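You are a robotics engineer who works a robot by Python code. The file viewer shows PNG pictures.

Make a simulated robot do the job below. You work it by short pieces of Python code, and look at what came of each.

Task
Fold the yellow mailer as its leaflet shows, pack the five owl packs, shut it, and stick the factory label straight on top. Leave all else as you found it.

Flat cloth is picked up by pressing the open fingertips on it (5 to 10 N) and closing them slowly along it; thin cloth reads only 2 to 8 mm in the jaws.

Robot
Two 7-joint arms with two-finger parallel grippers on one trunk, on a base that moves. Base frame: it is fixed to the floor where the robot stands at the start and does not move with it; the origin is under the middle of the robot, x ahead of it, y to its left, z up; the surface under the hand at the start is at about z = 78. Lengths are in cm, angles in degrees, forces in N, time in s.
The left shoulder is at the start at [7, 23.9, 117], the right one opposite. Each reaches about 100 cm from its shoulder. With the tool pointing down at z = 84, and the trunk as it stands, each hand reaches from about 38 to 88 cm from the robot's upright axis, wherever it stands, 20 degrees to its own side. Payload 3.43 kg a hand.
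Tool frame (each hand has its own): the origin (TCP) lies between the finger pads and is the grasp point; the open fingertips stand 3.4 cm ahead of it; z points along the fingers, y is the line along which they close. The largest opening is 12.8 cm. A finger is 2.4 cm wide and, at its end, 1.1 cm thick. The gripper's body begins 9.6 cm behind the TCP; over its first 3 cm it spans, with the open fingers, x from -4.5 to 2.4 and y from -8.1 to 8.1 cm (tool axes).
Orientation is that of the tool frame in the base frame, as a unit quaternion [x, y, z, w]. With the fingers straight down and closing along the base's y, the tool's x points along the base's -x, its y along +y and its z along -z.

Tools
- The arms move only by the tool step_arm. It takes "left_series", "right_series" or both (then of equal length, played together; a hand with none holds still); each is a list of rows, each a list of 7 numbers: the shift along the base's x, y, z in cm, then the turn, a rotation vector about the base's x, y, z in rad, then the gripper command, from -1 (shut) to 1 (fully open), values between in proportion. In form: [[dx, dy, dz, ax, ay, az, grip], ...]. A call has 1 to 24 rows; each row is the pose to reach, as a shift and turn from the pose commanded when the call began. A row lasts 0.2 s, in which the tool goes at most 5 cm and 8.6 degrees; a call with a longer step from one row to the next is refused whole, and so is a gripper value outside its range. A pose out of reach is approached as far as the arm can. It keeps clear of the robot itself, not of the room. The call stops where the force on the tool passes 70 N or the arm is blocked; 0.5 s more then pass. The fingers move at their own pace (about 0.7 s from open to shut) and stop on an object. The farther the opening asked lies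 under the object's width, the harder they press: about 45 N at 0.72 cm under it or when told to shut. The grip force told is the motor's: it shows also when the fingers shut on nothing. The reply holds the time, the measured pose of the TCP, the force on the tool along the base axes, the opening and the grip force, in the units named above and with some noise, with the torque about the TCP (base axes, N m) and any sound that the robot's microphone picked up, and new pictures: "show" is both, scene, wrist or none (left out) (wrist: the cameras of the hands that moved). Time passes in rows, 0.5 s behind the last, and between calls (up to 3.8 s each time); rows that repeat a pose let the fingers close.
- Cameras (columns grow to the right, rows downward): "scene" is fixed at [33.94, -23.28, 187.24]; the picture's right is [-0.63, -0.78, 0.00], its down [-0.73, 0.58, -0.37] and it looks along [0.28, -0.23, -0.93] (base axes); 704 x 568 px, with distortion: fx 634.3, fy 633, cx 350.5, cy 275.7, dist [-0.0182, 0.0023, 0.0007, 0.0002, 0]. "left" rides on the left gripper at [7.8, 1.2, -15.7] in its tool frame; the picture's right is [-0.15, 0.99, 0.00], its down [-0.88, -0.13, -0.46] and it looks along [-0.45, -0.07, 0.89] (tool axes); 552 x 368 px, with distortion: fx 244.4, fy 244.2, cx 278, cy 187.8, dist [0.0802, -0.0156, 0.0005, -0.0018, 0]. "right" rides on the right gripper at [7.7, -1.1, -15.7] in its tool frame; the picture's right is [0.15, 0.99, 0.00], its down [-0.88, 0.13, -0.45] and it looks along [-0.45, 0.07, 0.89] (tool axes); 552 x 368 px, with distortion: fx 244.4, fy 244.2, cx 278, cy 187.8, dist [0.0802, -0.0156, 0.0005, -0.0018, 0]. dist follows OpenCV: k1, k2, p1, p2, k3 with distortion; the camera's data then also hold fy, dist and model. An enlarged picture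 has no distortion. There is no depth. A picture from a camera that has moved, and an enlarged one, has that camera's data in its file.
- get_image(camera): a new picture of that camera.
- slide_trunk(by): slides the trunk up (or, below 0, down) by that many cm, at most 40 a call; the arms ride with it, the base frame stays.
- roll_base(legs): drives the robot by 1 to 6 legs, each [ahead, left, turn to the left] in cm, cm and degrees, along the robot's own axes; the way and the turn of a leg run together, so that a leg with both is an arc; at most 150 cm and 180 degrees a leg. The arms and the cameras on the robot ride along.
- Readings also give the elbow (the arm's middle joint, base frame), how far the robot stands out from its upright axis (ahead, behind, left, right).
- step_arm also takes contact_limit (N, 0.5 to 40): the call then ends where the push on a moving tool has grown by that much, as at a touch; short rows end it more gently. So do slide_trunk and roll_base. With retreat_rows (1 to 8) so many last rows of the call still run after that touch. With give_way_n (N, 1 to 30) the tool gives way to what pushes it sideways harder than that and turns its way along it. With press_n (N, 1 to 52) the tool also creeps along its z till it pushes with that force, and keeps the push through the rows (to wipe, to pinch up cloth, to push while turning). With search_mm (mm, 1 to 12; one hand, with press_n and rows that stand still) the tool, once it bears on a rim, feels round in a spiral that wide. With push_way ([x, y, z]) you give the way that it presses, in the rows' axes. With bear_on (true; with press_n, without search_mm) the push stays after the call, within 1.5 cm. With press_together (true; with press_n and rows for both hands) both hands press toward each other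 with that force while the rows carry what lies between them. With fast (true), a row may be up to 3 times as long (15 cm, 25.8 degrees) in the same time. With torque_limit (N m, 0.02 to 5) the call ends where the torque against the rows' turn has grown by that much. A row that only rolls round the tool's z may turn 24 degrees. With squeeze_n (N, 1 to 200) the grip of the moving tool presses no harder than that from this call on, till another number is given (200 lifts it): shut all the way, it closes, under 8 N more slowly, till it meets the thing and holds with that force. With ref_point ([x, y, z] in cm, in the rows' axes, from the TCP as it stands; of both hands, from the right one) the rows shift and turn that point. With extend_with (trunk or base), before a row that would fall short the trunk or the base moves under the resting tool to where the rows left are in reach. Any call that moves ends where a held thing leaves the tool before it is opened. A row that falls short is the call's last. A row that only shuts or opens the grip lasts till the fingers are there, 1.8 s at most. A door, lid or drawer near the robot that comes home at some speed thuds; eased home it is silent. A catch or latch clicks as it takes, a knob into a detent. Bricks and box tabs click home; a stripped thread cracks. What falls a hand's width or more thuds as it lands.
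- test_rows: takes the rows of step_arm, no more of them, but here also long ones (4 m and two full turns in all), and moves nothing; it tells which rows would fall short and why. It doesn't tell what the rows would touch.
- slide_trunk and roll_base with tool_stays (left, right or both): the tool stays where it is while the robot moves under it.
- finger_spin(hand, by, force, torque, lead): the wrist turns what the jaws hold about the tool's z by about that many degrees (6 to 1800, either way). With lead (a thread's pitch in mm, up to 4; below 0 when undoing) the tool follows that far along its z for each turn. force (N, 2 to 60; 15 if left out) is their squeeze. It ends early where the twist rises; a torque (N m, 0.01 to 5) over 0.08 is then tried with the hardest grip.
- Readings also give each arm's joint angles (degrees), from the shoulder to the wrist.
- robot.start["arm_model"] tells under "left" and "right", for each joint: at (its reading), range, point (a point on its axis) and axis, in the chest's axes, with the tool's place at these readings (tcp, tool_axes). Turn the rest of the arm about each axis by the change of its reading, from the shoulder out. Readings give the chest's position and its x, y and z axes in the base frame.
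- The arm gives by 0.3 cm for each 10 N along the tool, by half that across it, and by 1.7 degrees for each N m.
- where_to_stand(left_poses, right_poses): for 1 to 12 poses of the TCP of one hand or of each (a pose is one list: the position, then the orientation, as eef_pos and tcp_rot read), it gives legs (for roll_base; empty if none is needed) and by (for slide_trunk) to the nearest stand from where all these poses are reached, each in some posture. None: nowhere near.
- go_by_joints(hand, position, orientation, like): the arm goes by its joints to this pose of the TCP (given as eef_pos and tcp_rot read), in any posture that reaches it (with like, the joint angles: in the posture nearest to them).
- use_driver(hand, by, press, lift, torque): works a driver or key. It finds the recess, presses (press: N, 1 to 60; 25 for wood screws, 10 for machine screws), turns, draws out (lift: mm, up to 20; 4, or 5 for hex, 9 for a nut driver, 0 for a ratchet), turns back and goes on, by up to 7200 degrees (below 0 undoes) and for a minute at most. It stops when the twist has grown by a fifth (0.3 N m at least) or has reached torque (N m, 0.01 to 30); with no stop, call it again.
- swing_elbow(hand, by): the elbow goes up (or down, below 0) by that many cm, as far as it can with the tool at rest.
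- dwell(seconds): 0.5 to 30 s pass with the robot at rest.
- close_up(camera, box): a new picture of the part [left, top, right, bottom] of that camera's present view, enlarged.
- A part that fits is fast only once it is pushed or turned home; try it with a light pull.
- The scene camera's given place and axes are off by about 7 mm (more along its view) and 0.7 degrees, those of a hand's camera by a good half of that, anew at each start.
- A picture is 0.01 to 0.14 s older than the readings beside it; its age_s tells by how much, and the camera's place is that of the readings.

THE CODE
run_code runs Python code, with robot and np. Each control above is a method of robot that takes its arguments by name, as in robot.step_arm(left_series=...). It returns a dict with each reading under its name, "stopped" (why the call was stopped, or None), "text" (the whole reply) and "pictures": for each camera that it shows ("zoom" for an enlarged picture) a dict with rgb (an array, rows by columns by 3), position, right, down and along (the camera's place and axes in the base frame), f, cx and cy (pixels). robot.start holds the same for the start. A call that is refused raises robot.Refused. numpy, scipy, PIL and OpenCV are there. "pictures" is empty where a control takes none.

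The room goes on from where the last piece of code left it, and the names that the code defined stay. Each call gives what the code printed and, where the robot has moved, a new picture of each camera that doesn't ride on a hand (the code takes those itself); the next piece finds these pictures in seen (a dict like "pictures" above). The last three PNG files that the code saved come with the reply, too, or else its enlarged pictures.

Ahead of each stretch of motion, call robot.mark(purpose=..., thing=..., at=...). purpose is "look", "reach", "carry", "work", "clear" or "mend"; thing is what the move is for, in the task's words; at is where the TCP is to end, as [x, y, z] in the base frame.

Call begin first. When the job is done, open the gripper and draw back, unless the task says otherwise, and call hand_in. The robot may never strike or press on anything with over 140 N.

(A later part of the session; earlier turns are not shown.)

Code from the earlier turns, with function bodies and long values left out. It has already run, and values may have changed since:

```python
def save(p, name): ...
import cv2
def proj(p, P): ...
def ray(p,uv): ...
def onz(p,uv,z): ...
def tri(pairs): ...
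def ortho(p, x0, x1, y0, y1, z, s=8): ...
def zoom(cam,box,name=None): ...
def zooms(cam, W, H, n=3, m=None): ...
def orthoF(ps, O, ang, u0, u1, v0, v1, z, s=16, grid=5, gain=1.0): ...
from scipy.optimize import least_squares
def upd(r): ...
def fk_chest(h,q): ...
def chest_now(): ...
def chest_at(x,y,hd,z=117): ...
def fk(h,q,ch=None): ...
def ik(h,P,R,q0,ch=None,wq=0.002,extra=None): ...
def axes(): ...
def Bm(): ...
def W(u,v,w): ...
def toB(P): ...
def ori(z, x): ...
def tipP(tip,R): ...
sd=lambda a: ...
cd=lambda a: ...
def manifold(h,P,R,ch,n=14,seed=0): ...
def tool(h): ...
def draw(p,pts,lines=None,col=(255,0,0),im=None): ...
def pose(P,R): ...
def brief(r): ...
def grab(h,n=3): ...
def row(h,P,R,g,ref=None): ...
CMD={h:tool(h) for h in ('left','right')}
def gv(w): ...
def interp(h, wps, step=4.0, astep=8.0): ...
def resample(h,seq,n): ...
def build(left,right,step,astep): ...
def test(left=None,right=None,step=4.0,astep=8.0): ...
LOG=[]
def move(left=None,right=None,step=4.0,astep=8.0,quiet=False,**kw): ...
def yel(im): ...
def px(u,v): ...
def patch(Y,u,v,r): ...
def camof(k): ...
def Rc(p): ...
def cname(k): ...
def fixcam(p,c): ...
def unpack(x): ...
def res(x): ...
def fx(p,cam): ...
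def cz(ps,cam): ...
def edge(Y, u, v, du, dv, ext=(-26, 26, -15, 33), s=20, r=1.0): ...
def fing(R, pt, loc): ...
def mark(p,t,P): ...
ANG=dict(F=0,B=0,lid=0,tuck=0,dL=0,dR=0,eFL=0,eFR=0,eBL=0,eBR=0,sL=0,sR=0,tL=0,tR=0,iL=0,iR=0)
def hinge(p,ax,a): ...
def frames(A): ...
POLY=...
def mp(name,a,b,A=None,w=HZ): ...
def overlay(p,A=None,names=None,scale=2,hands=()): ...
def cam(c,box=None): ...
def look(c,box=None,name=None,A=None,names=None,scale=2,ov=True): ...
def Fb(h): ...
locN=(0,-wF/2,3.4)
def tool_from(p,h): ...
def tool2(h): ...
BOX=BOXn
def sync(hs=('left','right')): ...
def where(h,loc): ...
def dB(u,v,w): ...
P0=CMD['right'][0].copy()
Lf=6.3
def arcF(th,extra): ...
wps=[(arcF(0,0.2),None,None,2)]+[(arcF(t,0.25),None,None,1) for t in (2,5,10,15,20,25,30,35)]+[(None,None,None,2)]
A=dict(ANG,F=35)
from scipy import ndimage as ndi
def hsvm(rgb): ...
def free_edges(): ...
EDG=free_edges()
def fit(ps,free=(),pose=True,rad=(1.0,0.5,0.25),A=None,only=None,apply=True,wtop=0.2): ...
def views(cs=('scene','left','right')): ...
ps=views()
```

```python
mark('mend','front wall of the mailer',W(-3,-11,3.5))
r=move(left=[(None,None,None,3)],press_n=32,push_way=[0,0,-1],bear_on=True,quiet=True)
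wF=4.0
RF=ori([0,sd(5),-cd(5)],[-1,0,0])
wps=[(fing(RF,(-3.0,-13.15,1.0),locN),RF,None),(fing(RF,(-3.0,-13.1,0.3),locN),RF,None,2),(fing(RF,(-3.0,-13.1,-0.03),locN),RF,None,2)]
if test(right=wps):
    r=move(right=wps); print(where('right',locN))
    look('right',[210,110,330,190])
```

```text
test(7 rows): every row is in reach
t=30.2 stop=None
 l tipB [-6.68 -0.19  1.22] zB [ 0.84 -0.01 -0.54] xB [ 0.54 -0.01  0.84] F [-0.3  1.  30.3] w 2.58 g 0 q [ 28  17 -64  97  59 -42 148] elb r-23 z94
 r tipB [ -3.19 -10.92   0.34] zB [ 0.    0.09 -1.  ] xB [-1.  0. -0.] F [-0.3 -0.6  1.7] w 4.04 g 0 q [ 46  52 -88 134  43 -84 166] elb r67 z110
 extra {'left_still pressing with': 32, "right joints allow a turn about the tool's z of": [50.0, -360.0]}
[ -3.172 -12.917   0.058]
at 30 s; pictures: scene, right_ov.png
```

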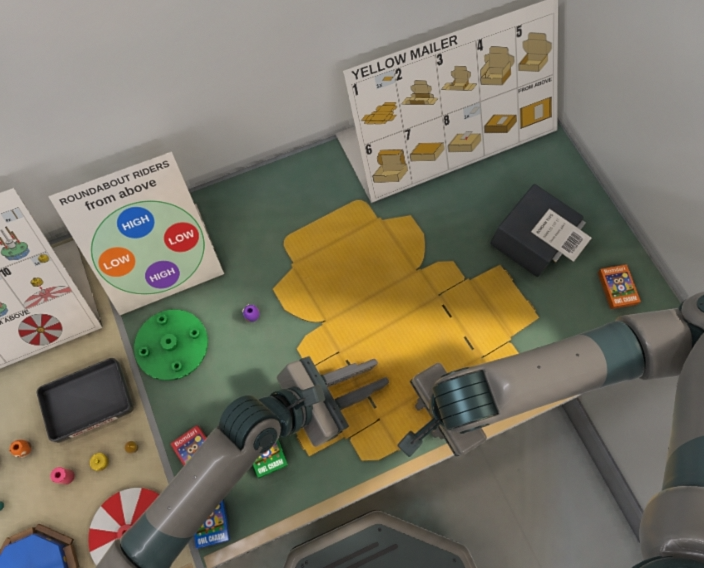

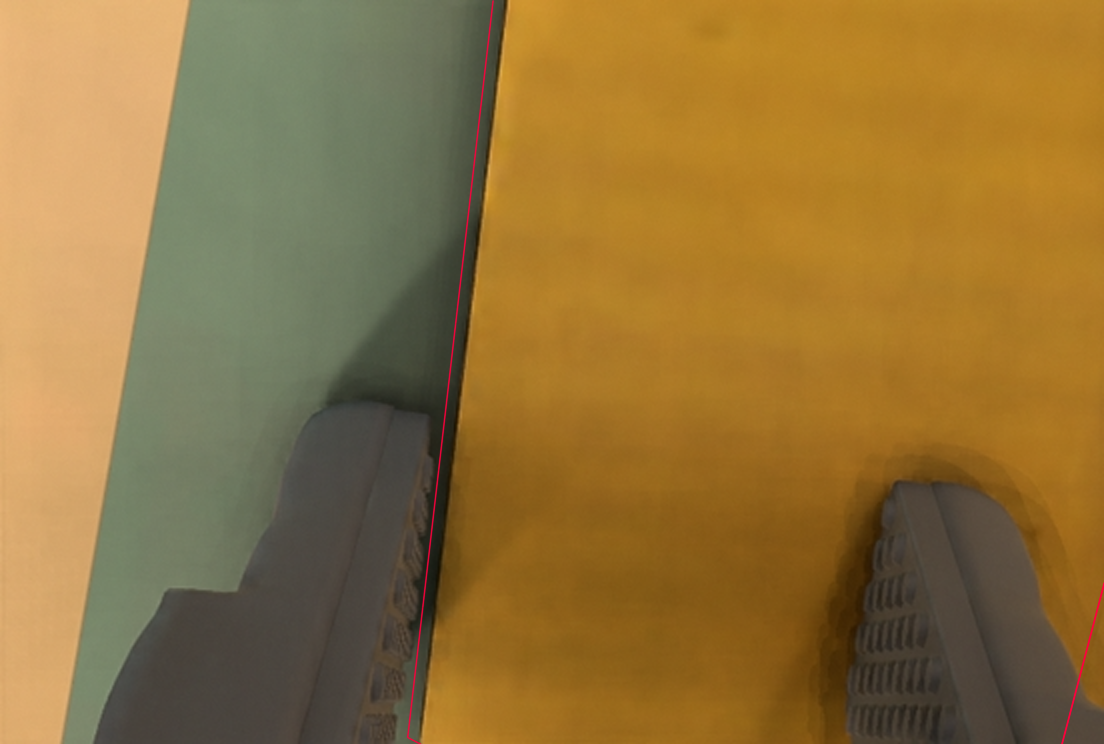

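```python
P0=CMD['right'][0].copy()
wps=[(P0+dB(0,0.3,-0.03),None,None,2),(None,None,None,3)]+[(P0+dB(0,0.3+6.3-np.sqrt(6.3**2-z*z),z),None,None,1) for z in (0.08,0.2,0.35,0.55,0.8,1.1,1.5)]
mark('work','front wall of the mailer',wps[-1][0])
r=move(right=wps,press_n=8,push_way=dB(0,1,0).tolist())
print(where('right',locN))
A=dict(ANG,F=14)
look('right',[160,60,400,220],A=A); look('left',[300,60,552,260],A=A)
```

```text
t=33.3 stop=None
 l tipB [-6.68 -0.18  1.22] zB [ 0.84 -0.01 -0.54] xB [ 0.54 -0.01  0.84] F [-0.8 -0.3 32.1] w 2.58 g 0 q [ 28  17 -64  97  59 -42 148] elb r-23 z94
 r tipB [ -3.13 -10.68   1.59] zB [ 0.01  0.08 -1.  ] xB [-1.   -0.   -0.01] F [-0.4 -7.7 -2.4] w 4.14 g 4 q [ 47  52 -86 134  45 -86 166] elb r67 z111
 extra {'left_still pressing with': 32, "right joints allow a turn about the tool's z of": [40.0, -360.0]}
[ -3.079 -12.57    1.432]
at 33 s; pictures: scene, right_ov.png, left_ov.png
```

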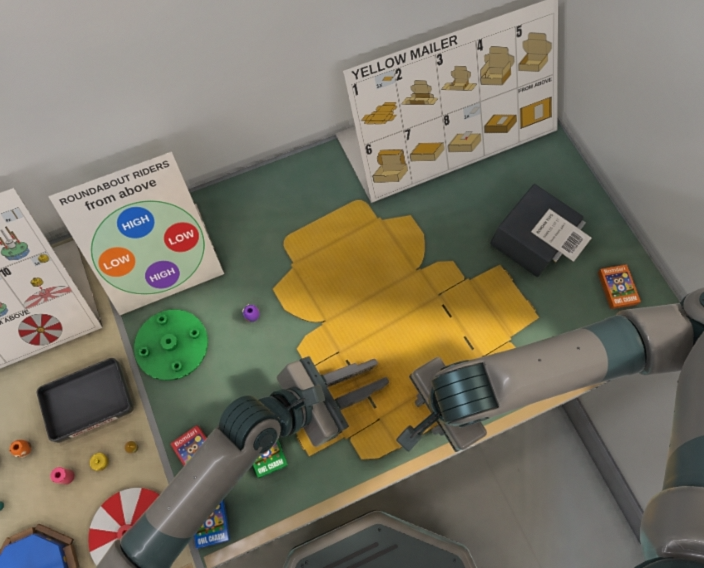

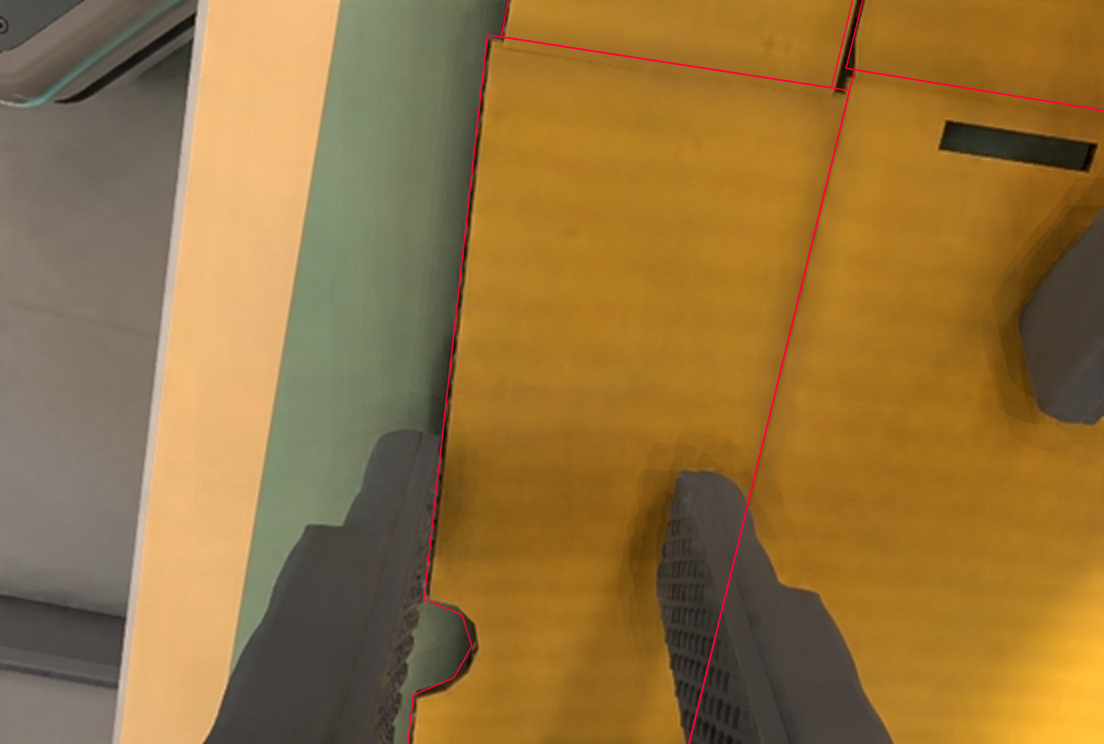

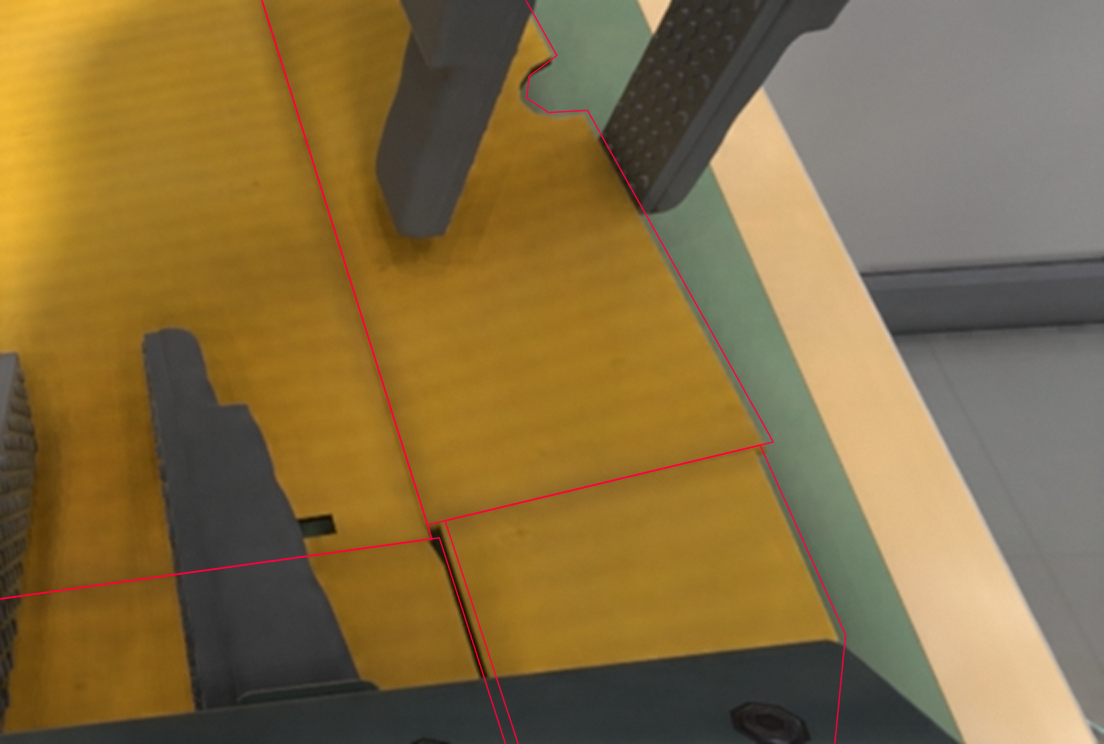

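```python
sync(['right'])
P0=CMD['right'][0].copy(); th0=13.0; Lf=6.3
wps=[(P0+dB(0,Lf*(cd(th0)-cd(t))+0.1,Lf*(sd(t)-sd(th0))),None,None,1) for t in (17,22,28,34,41,48,55)]
mark('work','front wall of the mailer',wps[-1][0])
r=move(right=wps,press_n=7,push_way=dB(0,1,0).tolist())
print(where('right',locN))
A=dict(ANG,F=55)
look('right',[160,60,400,220],A=A); look('left',A=A)
```

```text
t=35.2 stop=None
 l tipB [-6.78  0.09  1.23] zB [ 0.84 -0.01 -0.54] xB [ 0.54 -0.01  0.84] F [-0.9 -0.5 31.7] w 2.58 g 0 q [ 28  17 -64  97  59 -42 148] elb r-23 z94
 r tipB [-3.02 -8.26  5.5 ] zB [ 0.01  0.09 -1.  ] xB [-1.    0.   -0.01] F [0.  0.6 0.1] w 4.04 g 0 q [ 51  52 -83 136  51 -89 165] elb r68 z113
 extra {'left_still pressing with': 32, "right joints allow a turn about the tool's z of": [10.0, -360.0]}
[ -3.1   -10.333   5.194]
at 35 s; pictures: scene, right_ov.png, left_ov.png
```

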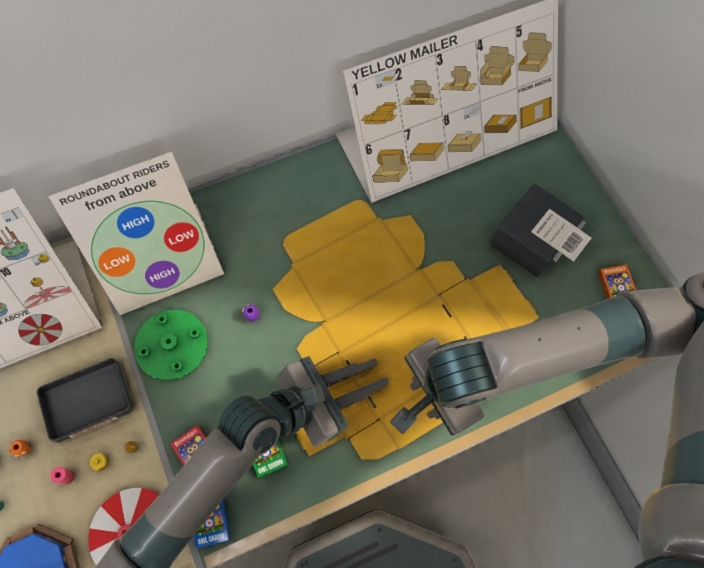

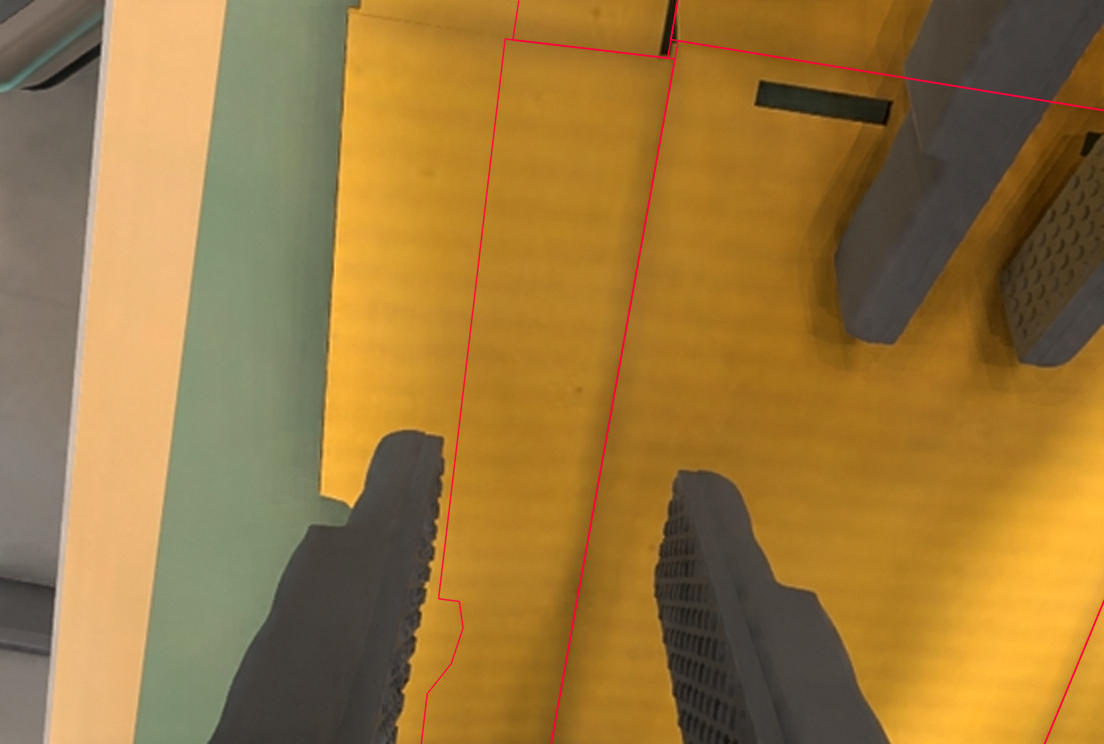

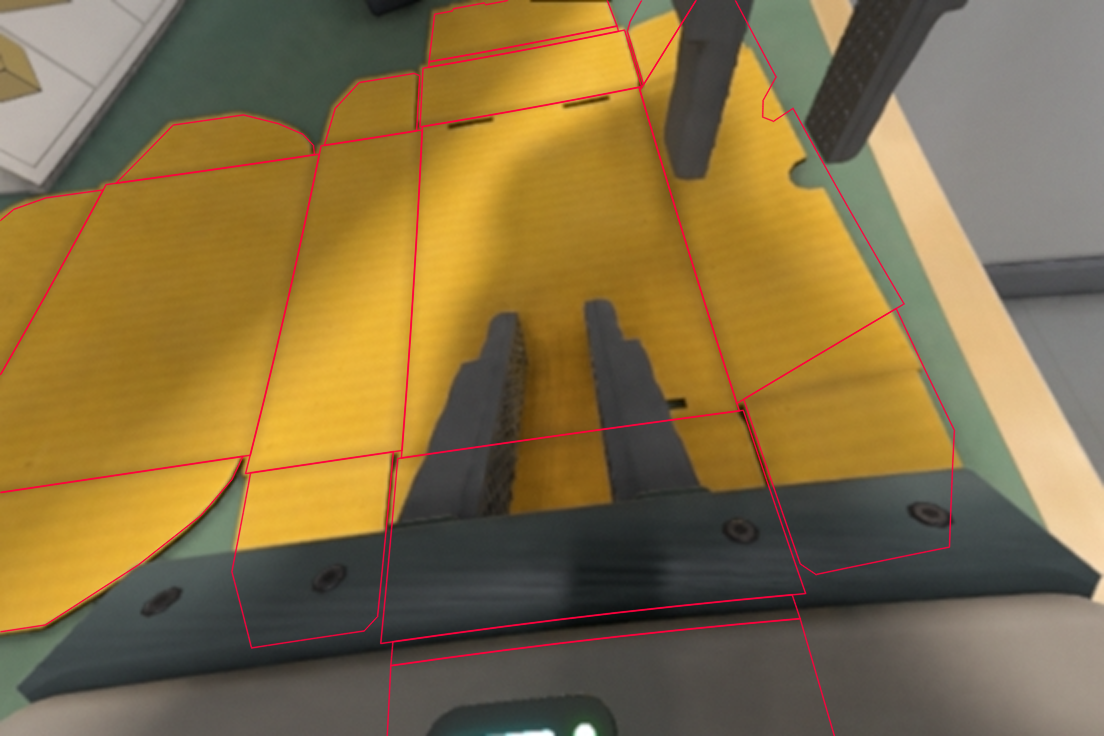

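```python
print(LOG[-1])
ps=views(); fit(ps,free=['F'],A=dict(ANG,F=9),rad=(0.6,0.4,0.25,0.2))
look('right',[160,0,400,260]); look('left',[330,0,552,260])
```

```text
clock: 35.2
left_eef_pos: [50.61, -40.9, 81.07]
left_tcp_rot: [-0.568, 0.669, -0.312, -0.364]
left_contact_force: [-0.4, 1.0, 31.7]
left_still pressing with: 32
left_moment: [-0.67, 0.3, -0.03]
left_gripper_width: 2.58
left_grip_force: 0.2
left_joint angles: [27.7, 17.2, -63.7, 97.3, 58.9, -42.2, 147.7]
left_elbow: [44.78, 11.7, 94.03]
right_eef_pos: [41.05, -46.14, 86.89]
right_tcp_rot: [0.757, 0.652, 0.027, 0.036]
right_contact_force: [0.6, -0.1, 0.1]
right_moment: [0.01, -0.03, -0.02]
right_gripper_width: 4.04
right_grip_force: 0.1
right_joint angles: [50.8, 52.1, -83.1, 135.5, 51.0, -88.8, 165.4]
right_elbow: [23.34, -75.82, 112.66]
right joints allow a turn about the tool's z of: [10.0, -360.0]
trunk travel left (down, up): [-78.2, 15.8]
robot x, y, heading: [8.93, -13.99, -15.2]
stands out: [52.7, 29.9, 41.4, 63.0]
chest position: [9.28, -14.1, 130.3]
chest axes: [[0.9651, -0.262, -0.0009], [0.262, 0.9651, 0.0001], [0.0008, -0.0003, 1.0]]
fit shift [-0.02  0.01  0.07] {'F': np.float64(7.7)} n 402 med 0.051
at 35 s; pictures: right_ov.png, left_ov.png
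```

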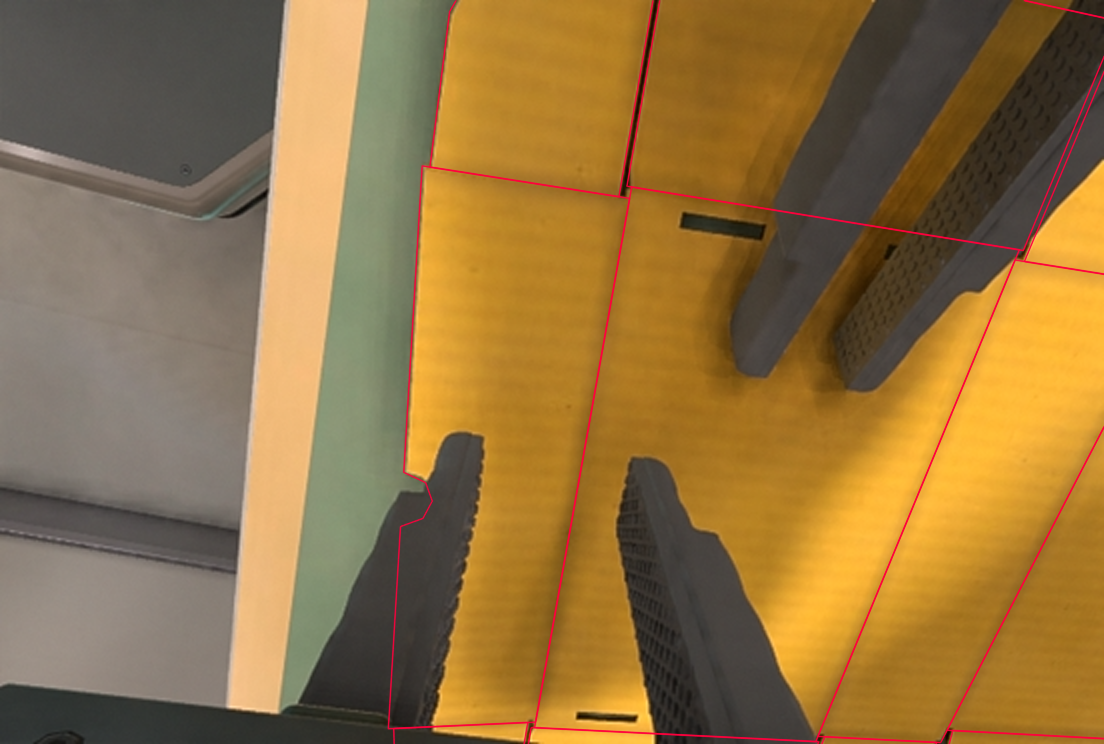

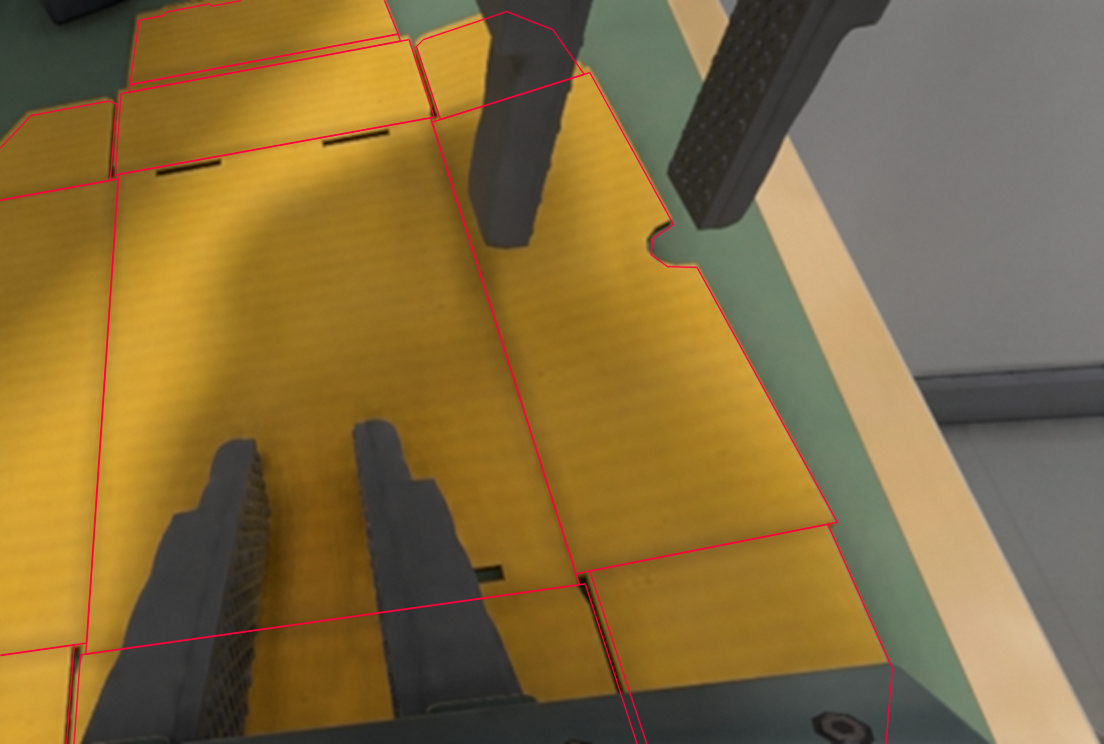

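```python
tl=30
RF=ori([0,sd(tl),-cd(tl)],[-1,0,0]); zt_=np.array([0,sd(tl),-cd(tl)])
uF=-2.6
def cornerF(th): return np.array([uF,-6.65-6.3*cd(th)-0.13*sd(th),0.13+6.3*sd(th)-0.13*cd(th)])
app=[(fing(RF,(uF,-13.5,2.2),locN),RF,None),(fing(RF,(uF,-13.3,0.55),locN),RF,None,2),(fing(RF,(uF,-12.65,0.5),locN),RF,None,2)]
lift=[(fing(RF,cornerF(t)+zt_*d+[0,0.1,0],locN),RF,None,1) for t,d in ((12,0.6),(17,0.75),(23,0.9),(30,1.1),(37,1.25),(45,1.4),(53,1.5),(60,1.5))]
if test(right=app+lift):
    mark('mend','front wall of the mailer',app[-1][0])
    r=move(right=app); print(where('right',locN))
    look('right',[190,100,350,206],'a.png')
```

```text
test(16 rows): right hand would fall short: row 3, 4, 5, 14, 15, 16 (row 3: joint 4 at its end (1 is at the shoulder); short by 0.8 cm and 3.0 degrees; the last pose is in reach with the trunk moved by 5.0 cm; with extend_with the robot looks for a place from which the rows are in reach)
at 35 s; pictures: scene
```

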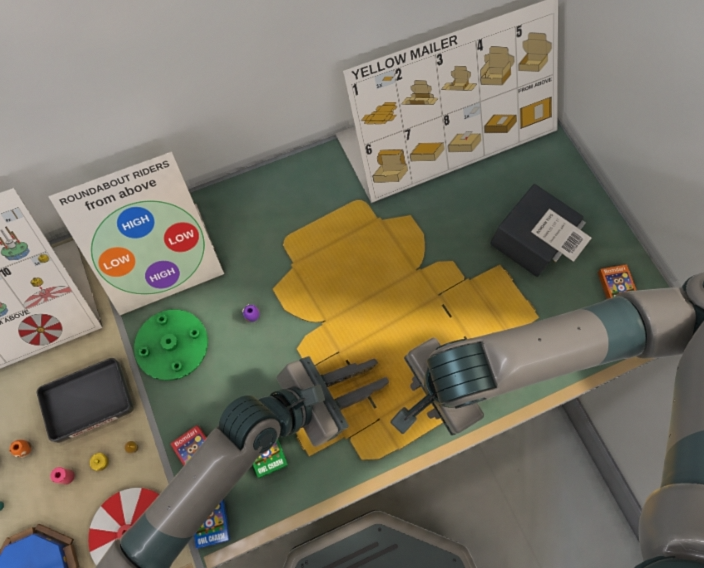

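```python
tl=18
RF=ori([0,sd(tl),-cd(tl)],[-1,0,0]); zt_=np.array([0,sd(tl),-cd(tl)])
app=[(fing(RF,(uF,-13.5,2.2),locN),RF,None),(fing(RF,(uF,-13.3,0.38),locN),RF,None,2),(fing(RF,(uF,-12.6,0.35),locN),RF,None,2)]
lift=[(fing(RF,cornerF(t)+zt_*d+[0,0.35,0],locN),RF,None,1) for t,d in ((11,0.55),(16,0.6),(22,0.65),(29,0.7),(36,0.8),(44,0.95),(52,1.15),(60,1.4))]
if test(right=app+lift):
    mark('mend','front wall of the mailer',app[-1][0])
    r=move(right=app); print(where('right',locN))
    look('right',[190,100,350,206],'a.png')
```

```text
test(14 rows): every row is in reach
t=36.9 stop=None
 l tipB [-6.77  0.09  1.24] zB [ 0.84 -0.01 -0.54] xB [ 0.54 -0.01  0.84] F [ 0.4 -0.2 32.5] w 2.58 g 0 q [ 28  17 -64  97  59 -42 148] elb r-22 z94
 r tipB [ -2.68 -10.75   0.94] zB [-0.    0.31 -0.95] xB [-1.   -0.01  0.  ] F [ 0.4 -0.9  2. ] w 4.06 g 0 q [ 28  55 -75 140  23 -86 163] elb r68 z106
 extra {'left_still pressing with': 32, "right joints allow a turn about the tool's z of": [100.0, -360.0]}
[ -2.74  -12.689   0.276]
at 37 s; pictures: scene, a.png
```

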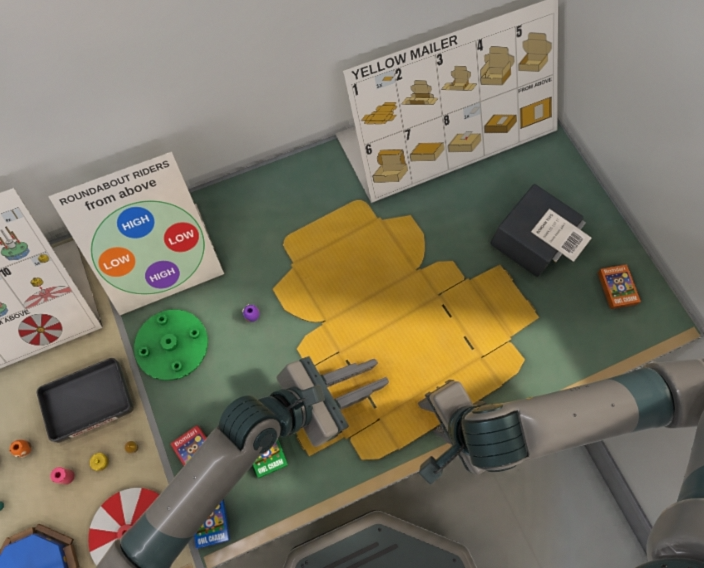

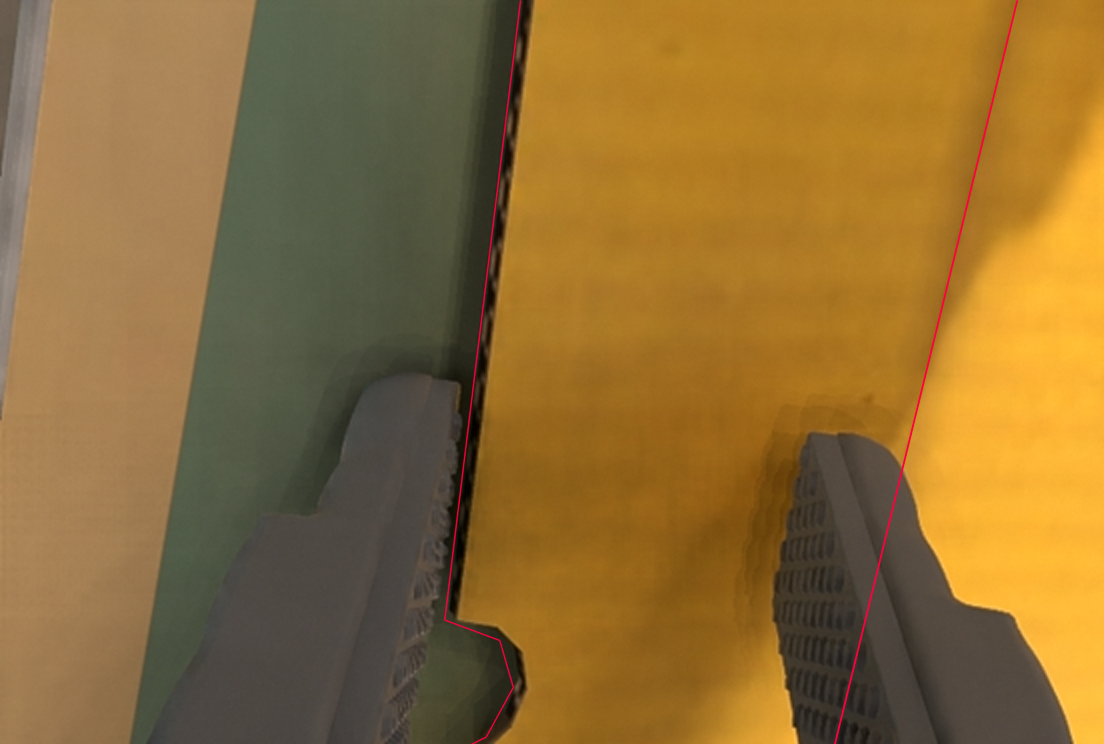

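```python
nF=np.array([0,cd(tl),sd(tl)])
lift=[(fing(RF,(uF,-12.25,0.42),locN),RF,None,2)]+[(fing(RF,cornerF(t)+zt_*d+nF*0.48,locN),RF,None,1) for t,d in ((11,0.65),(16,0.68),(22,0.72),(29,0.8),(36,0.9),(44,1.05),(52,1.25),(60,1.5))]+[(None,None,None,2)]
mark('work','front wall of the mailer',lift[-2][0])
r=move(right=lift); print(where('right',locN),Fb('right'))
look('right',[160,60,400,220],A=dict(ANG,F=62)); look('left',A=dict(ANG,F=62))
```

```text
t=39.4 stop=None
 l tipB [-6.76  0.05  1.24] zB [ 0.84 -0.01 -0.54] xB [ 0.54 -0.01  0.84] F [-0.3 -1.1 32.4] w 2.58 g 0 q [ 28  17 -64  97  59 -42 148] elb r-22 z94
 r tipB [-2.59 -7.29  4.62] zB [-0.    0.3  -0.95] xB [-1. -0.  0.] F [-1.1 -5.5  0.5] w 4.08 g 2 q [ 28  52 -63 140  31 -92 157] elb r68 z106
 extra {'left_mean force': [-0.63, 0.17, 31.98], 'left_still pressing with': 32, 'right_mean force': [-5.4, 0.99, 1.14], "right joints allow a turn about the tool's z of": [80.0, -360.0]}
[-2.572 -9.299  4.111] [-1.103 -5.521  0.5  ]
at 39 s; pictures: scene, right_ov.png, left_ov.png
```

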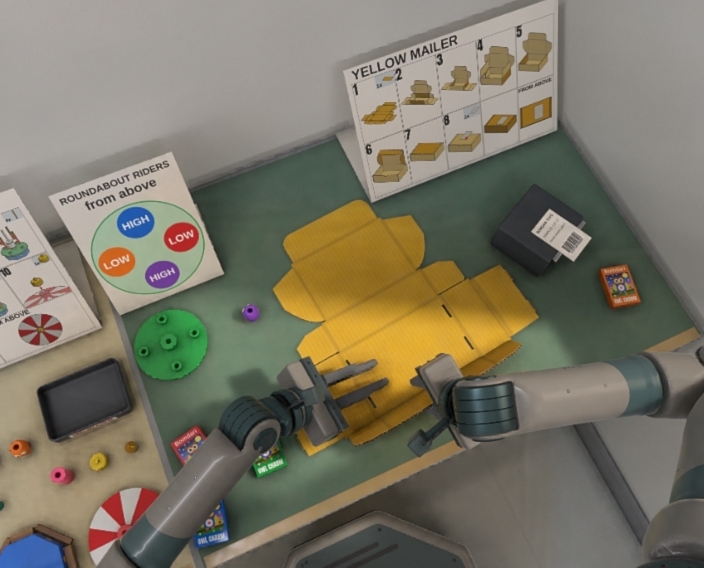

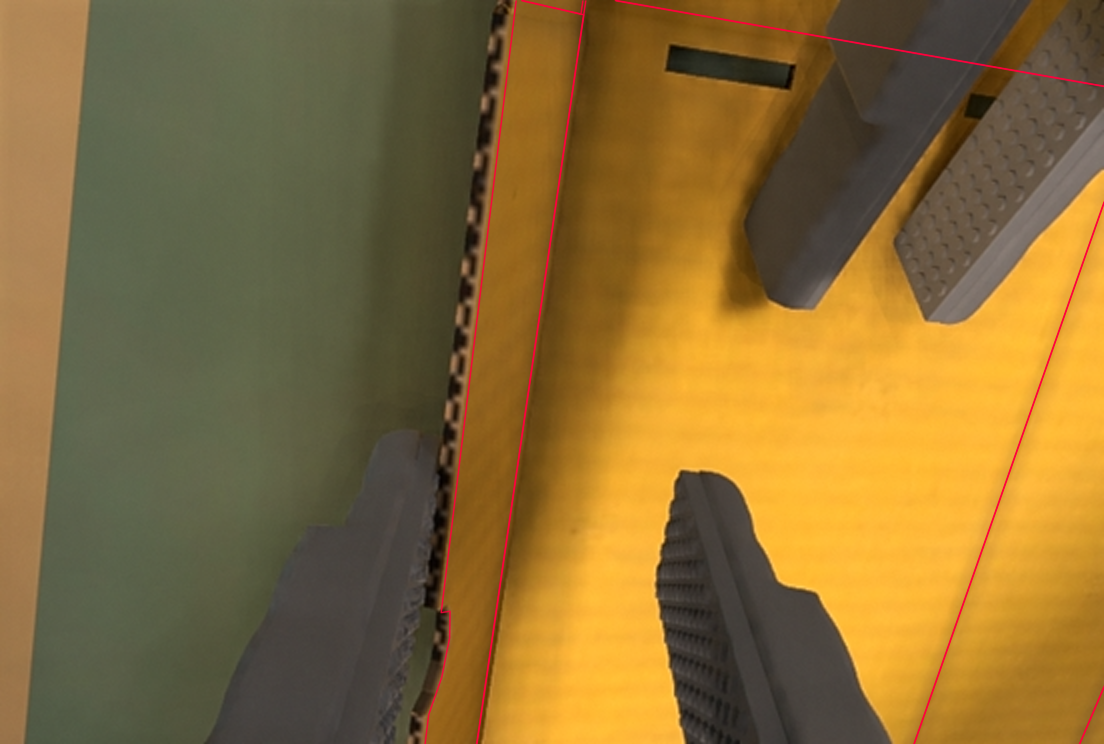

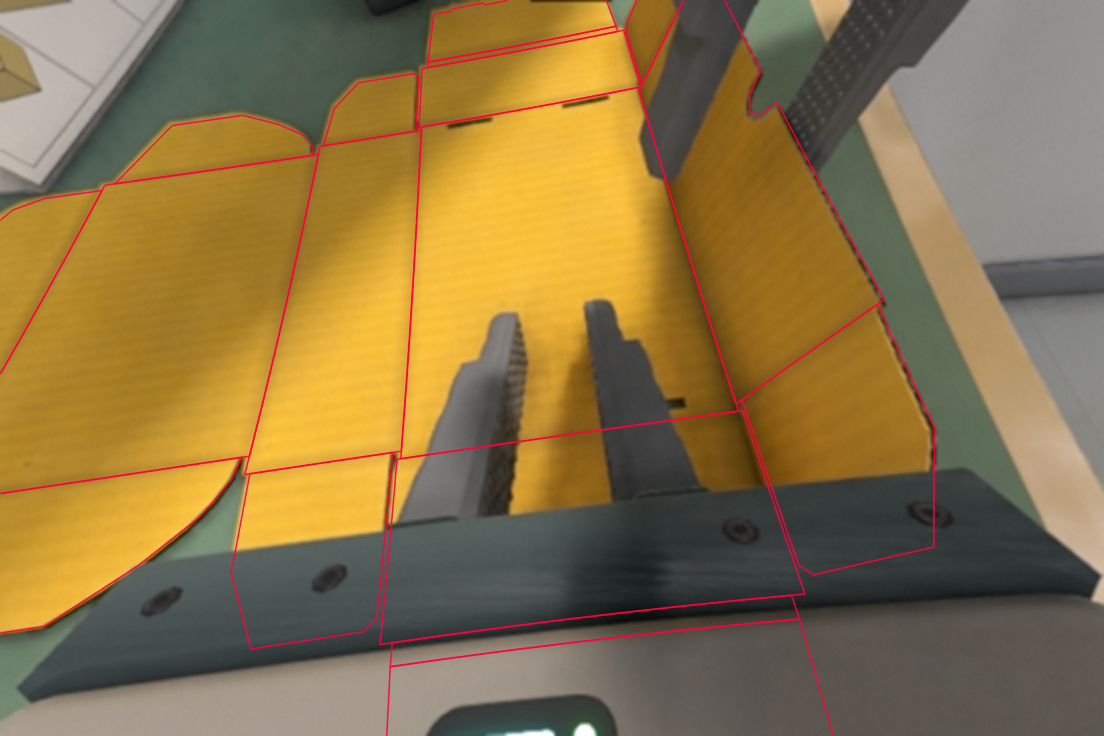

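```python
def onF(th,r,off=0.15): return np.array([uF,-6.65-r*cd(th)-off*sd(th),0.13+r*sd(th)-off*cd(th)])
wps=[(fing(RF,onF(t,4.8,-0.1),locN),RF,None,1) for t in (70,78,86,94,100,104)]+[(None,None,None,2)]
if test(right=wps):
    mark('work','front wall of the mailer',wps[-2][0])
    r=move(right=wps); print(where('right',locN),Fb('right'))
    look('left',A=dict(ANG,F=104),name='a.png')
    r=move(right=[(fing(RF,onF(75,4.9,0),locN),RF,None,3)])
    look('right',[160,0,400,220],A=dict(ANG,F=90)); look('left',A=dict(ANG,F=90))
```

```text
test(8 rows): every row is in reach
t=41.1 stop=None
 l tipB [-6.76  0.06  1.24] zB [ 0.84 -0.01 -0.54] xB [ 0.54 -0.01  0.84] F [ 0.8 -0.4 32.1] w 2.58 g 0 q [ 28  17 -64  97  59 -42 148] elb r-22 z94
 r tipB [-2.65 -3.73  5.44] zB [-0.    0.3  -0.95] xB [-1. -0.  0.] F [-0.3 -4.5  2.6] w 4.06 g 2 q [ 32  50 -62 136  35 -92 155] elb r67 z106
 extra {'left_mean force': [-0.12, -0.08, 31.87], 'left_still pressing with': 32, 'right_mean force': [-3.69, 1.47, 3.17], "right joints allow a turn about the tool's z of": [70.0, -360.0]}
[-2.58  -5.723  4.647] [-0.345 -4.499  2.6  ]
t=42.3 stop=None
 l tipB [-6.76  0.06  1.24] zB [ 0.84 -0.01 -0.54] xB [ 0.54 -0.01  0.84] F [ 0.  -0.2 32.7] w 2.58 g 0 q [ 28  17 -64  97  59 -42 148] elb r-22 z94
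 r tipB [-2.68 -6.07  5.41] zB [-0.    0.31 -0.95] xB [-1. -0.  0.] F [-0.3 -0.8 -2.5] w 4.06 g 1 q [ 29  52 -63 139  32 -92 156] elb r68 z106
 extra {'left_still pressing with': 32, "right joints allow a turn about the tool's z of": [60.0, -360.0]}
at 42 s; pictures: scene, a.png, right_ov.png, left_ov.png
```

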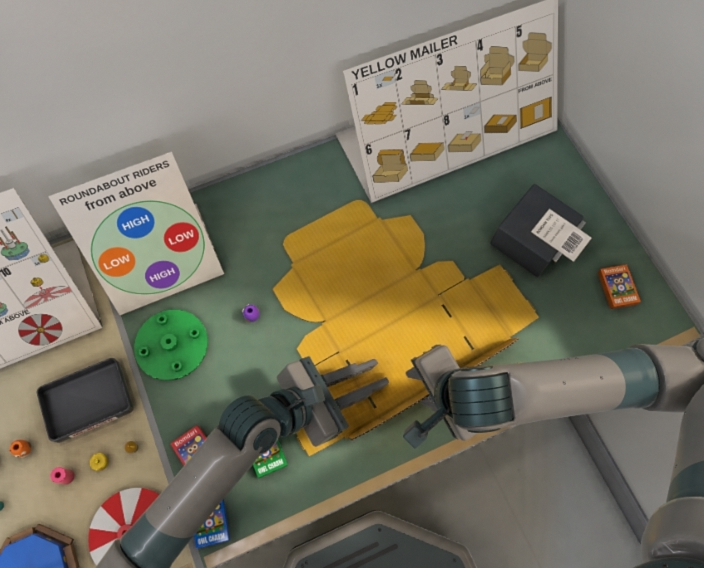

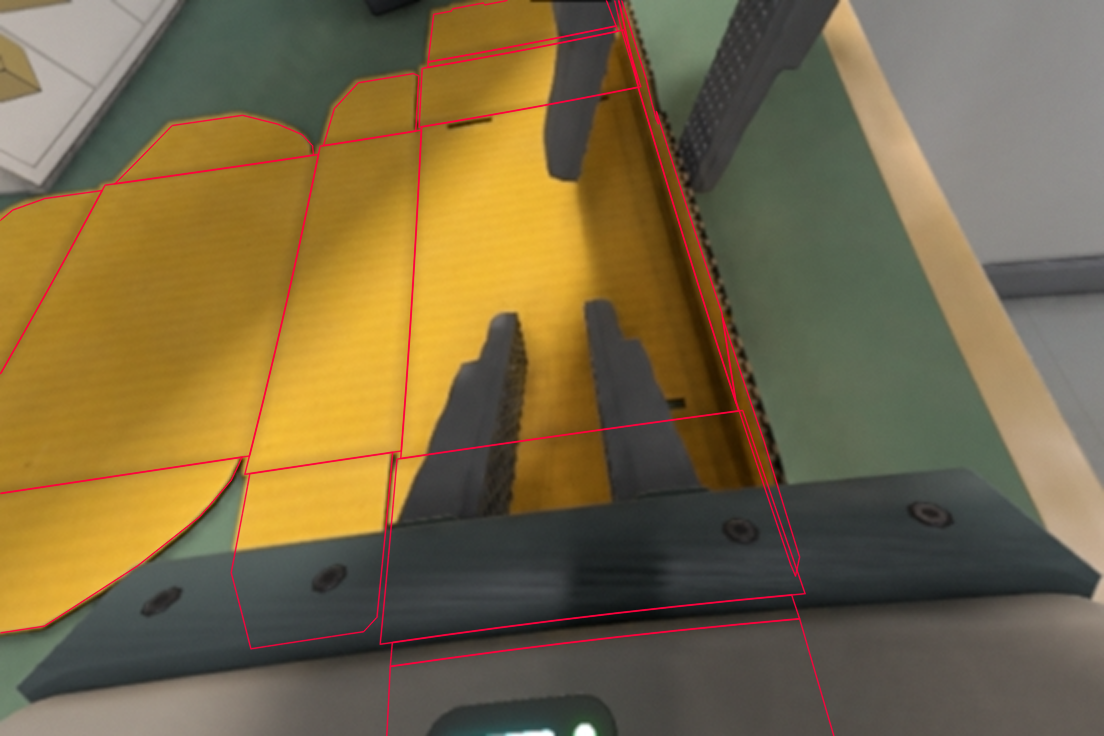

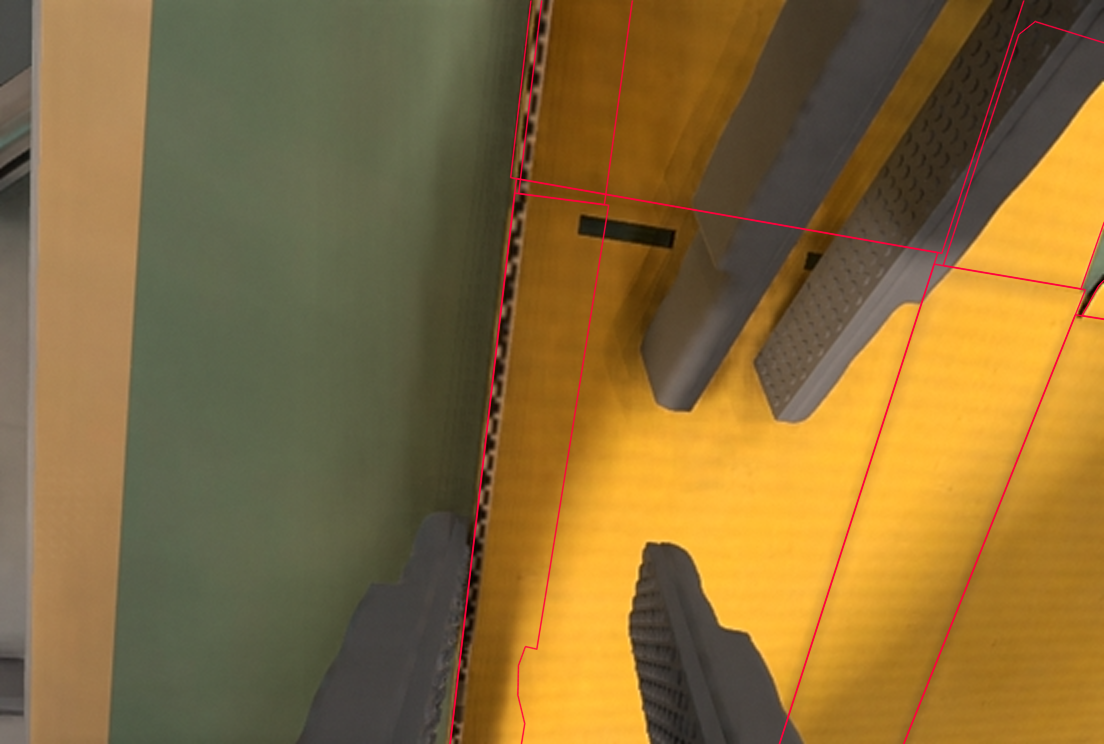

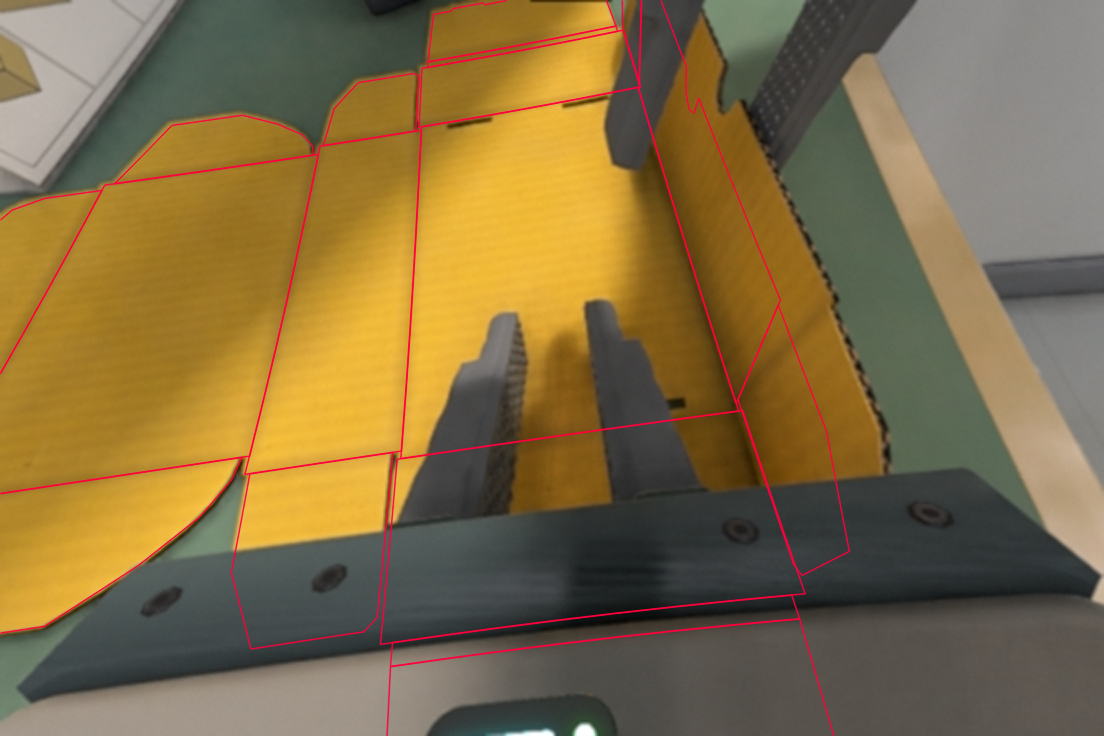

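```python
mark('work','front wall of the mailer',fing(RF,onF(130,4.8,-0.4),locN))
r=move(left=[(None,None,gv(0.1),1),(None,None,None,3)],press_n=28,push_way=[0,0,-1],bear_on=True)
wps=[(fing(RF,onF(t,4.8,-0.4),locN),RF,None,1) for t in (86,98,110,119,126,130)]+[(None,None,None,2)]
if test(right=wps):
    r=move(right=wps); print(where('right',locN),Fb('right'))
    look('left',A=dict(ANG,F=130),name='a.png')
    r=move(right=[(fing(RF,onF(t,4.9,0),locN),RF,None,1) for t in (115,100,85,72)])
    look('right',[160,0,400,220],A=dict(ANG,F=90)); look('left',A=dict(ANG,F=90))
```

```text
t=43.4 stop=None
 l tipB [-6.76  0.1   1.23] zB [ 0.84 -0.01 -0.55] xB [ 0.55 -0.01  0.84] F [ 0.5 -0.  28.6] w 0.00 g 35 q [ 28  17 -64  98  58 -43 148] elb r-22 z94
 r tipB [-2.68 -6.09  5.41] zB [-0.01  0.31 -0.95] xB [-1.   -0.01  0.  ] F [-0.8 -1.8 -1.7] w 4.06 g 2 q [ 29  52 -63 139  32 -92 156] elb r68 z106
 extra {'left_mean force': [-0.16, -0.57, 28.96], 'left_still pressing with': 28, 'right_mean force': [-1.55, 0.48, -1.37], "left joints allow a turn about the tool's z of": [360.0, -50.0]}
test(8 rows): every row is in reach
t=45.1 stop=None
 l tipB [-6.78  0.09  1.23] zB [ 0.84 -0.01 -0.55] xB [ 0.55 -0.01  0.84] F [ 0.7  0.6 27.9] w 0.00 g 35 q [ 28  17 -64  98  58 -43 148] elb r-22 z94
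 r tipB [-2.66 -1.43  4.13] zB [-0.01  0.31 -0.95] xB [-1.   -0.01  0.  ] F [-0.1 -2.5  2.7] w 4.06 g 1 q [ 33  49 -62 132  35 -90 153] elb r66 z106
 extra {'left_mean force': [-0.19, -0.76, 28.75], 'left_still pressing with': 28, 'right_mean force': [-2.42, 1.11, 3.31], "right joints allow a turn about the tool's z of": [90.0, -360.0]}
[-2.616 -3.428  3.701] [-0.128 -2.546  2.7  ]
t=46.5 stop=None
 l tipB [-6.78  0.08  1.23] zB [ 0.84 -0.01 -0.55] xB [ 0.55 -0.01  0.84] F [ 0.9 -1.9 28.6] w 0.00 g 34 q [ 28  17 -64  98  58 -43 148] elb r-22 z94
 r tipB [-2.56 -6.35  5.46] zB [-0.    0.31 -0.95] xB [-1. -0.  0.] F [ 0.   0.  -0.1] w 4.03 g 0 q [ 29  52 -62 140  32 -92 157] elb r67 z106
 extra {'left_still pressing with': 28, "right joints allow a turn about the tool's z of": [70.0, -360.0]}
at 47 s; pictures: scene, a.png, right_ov.png, left_ov.png
```

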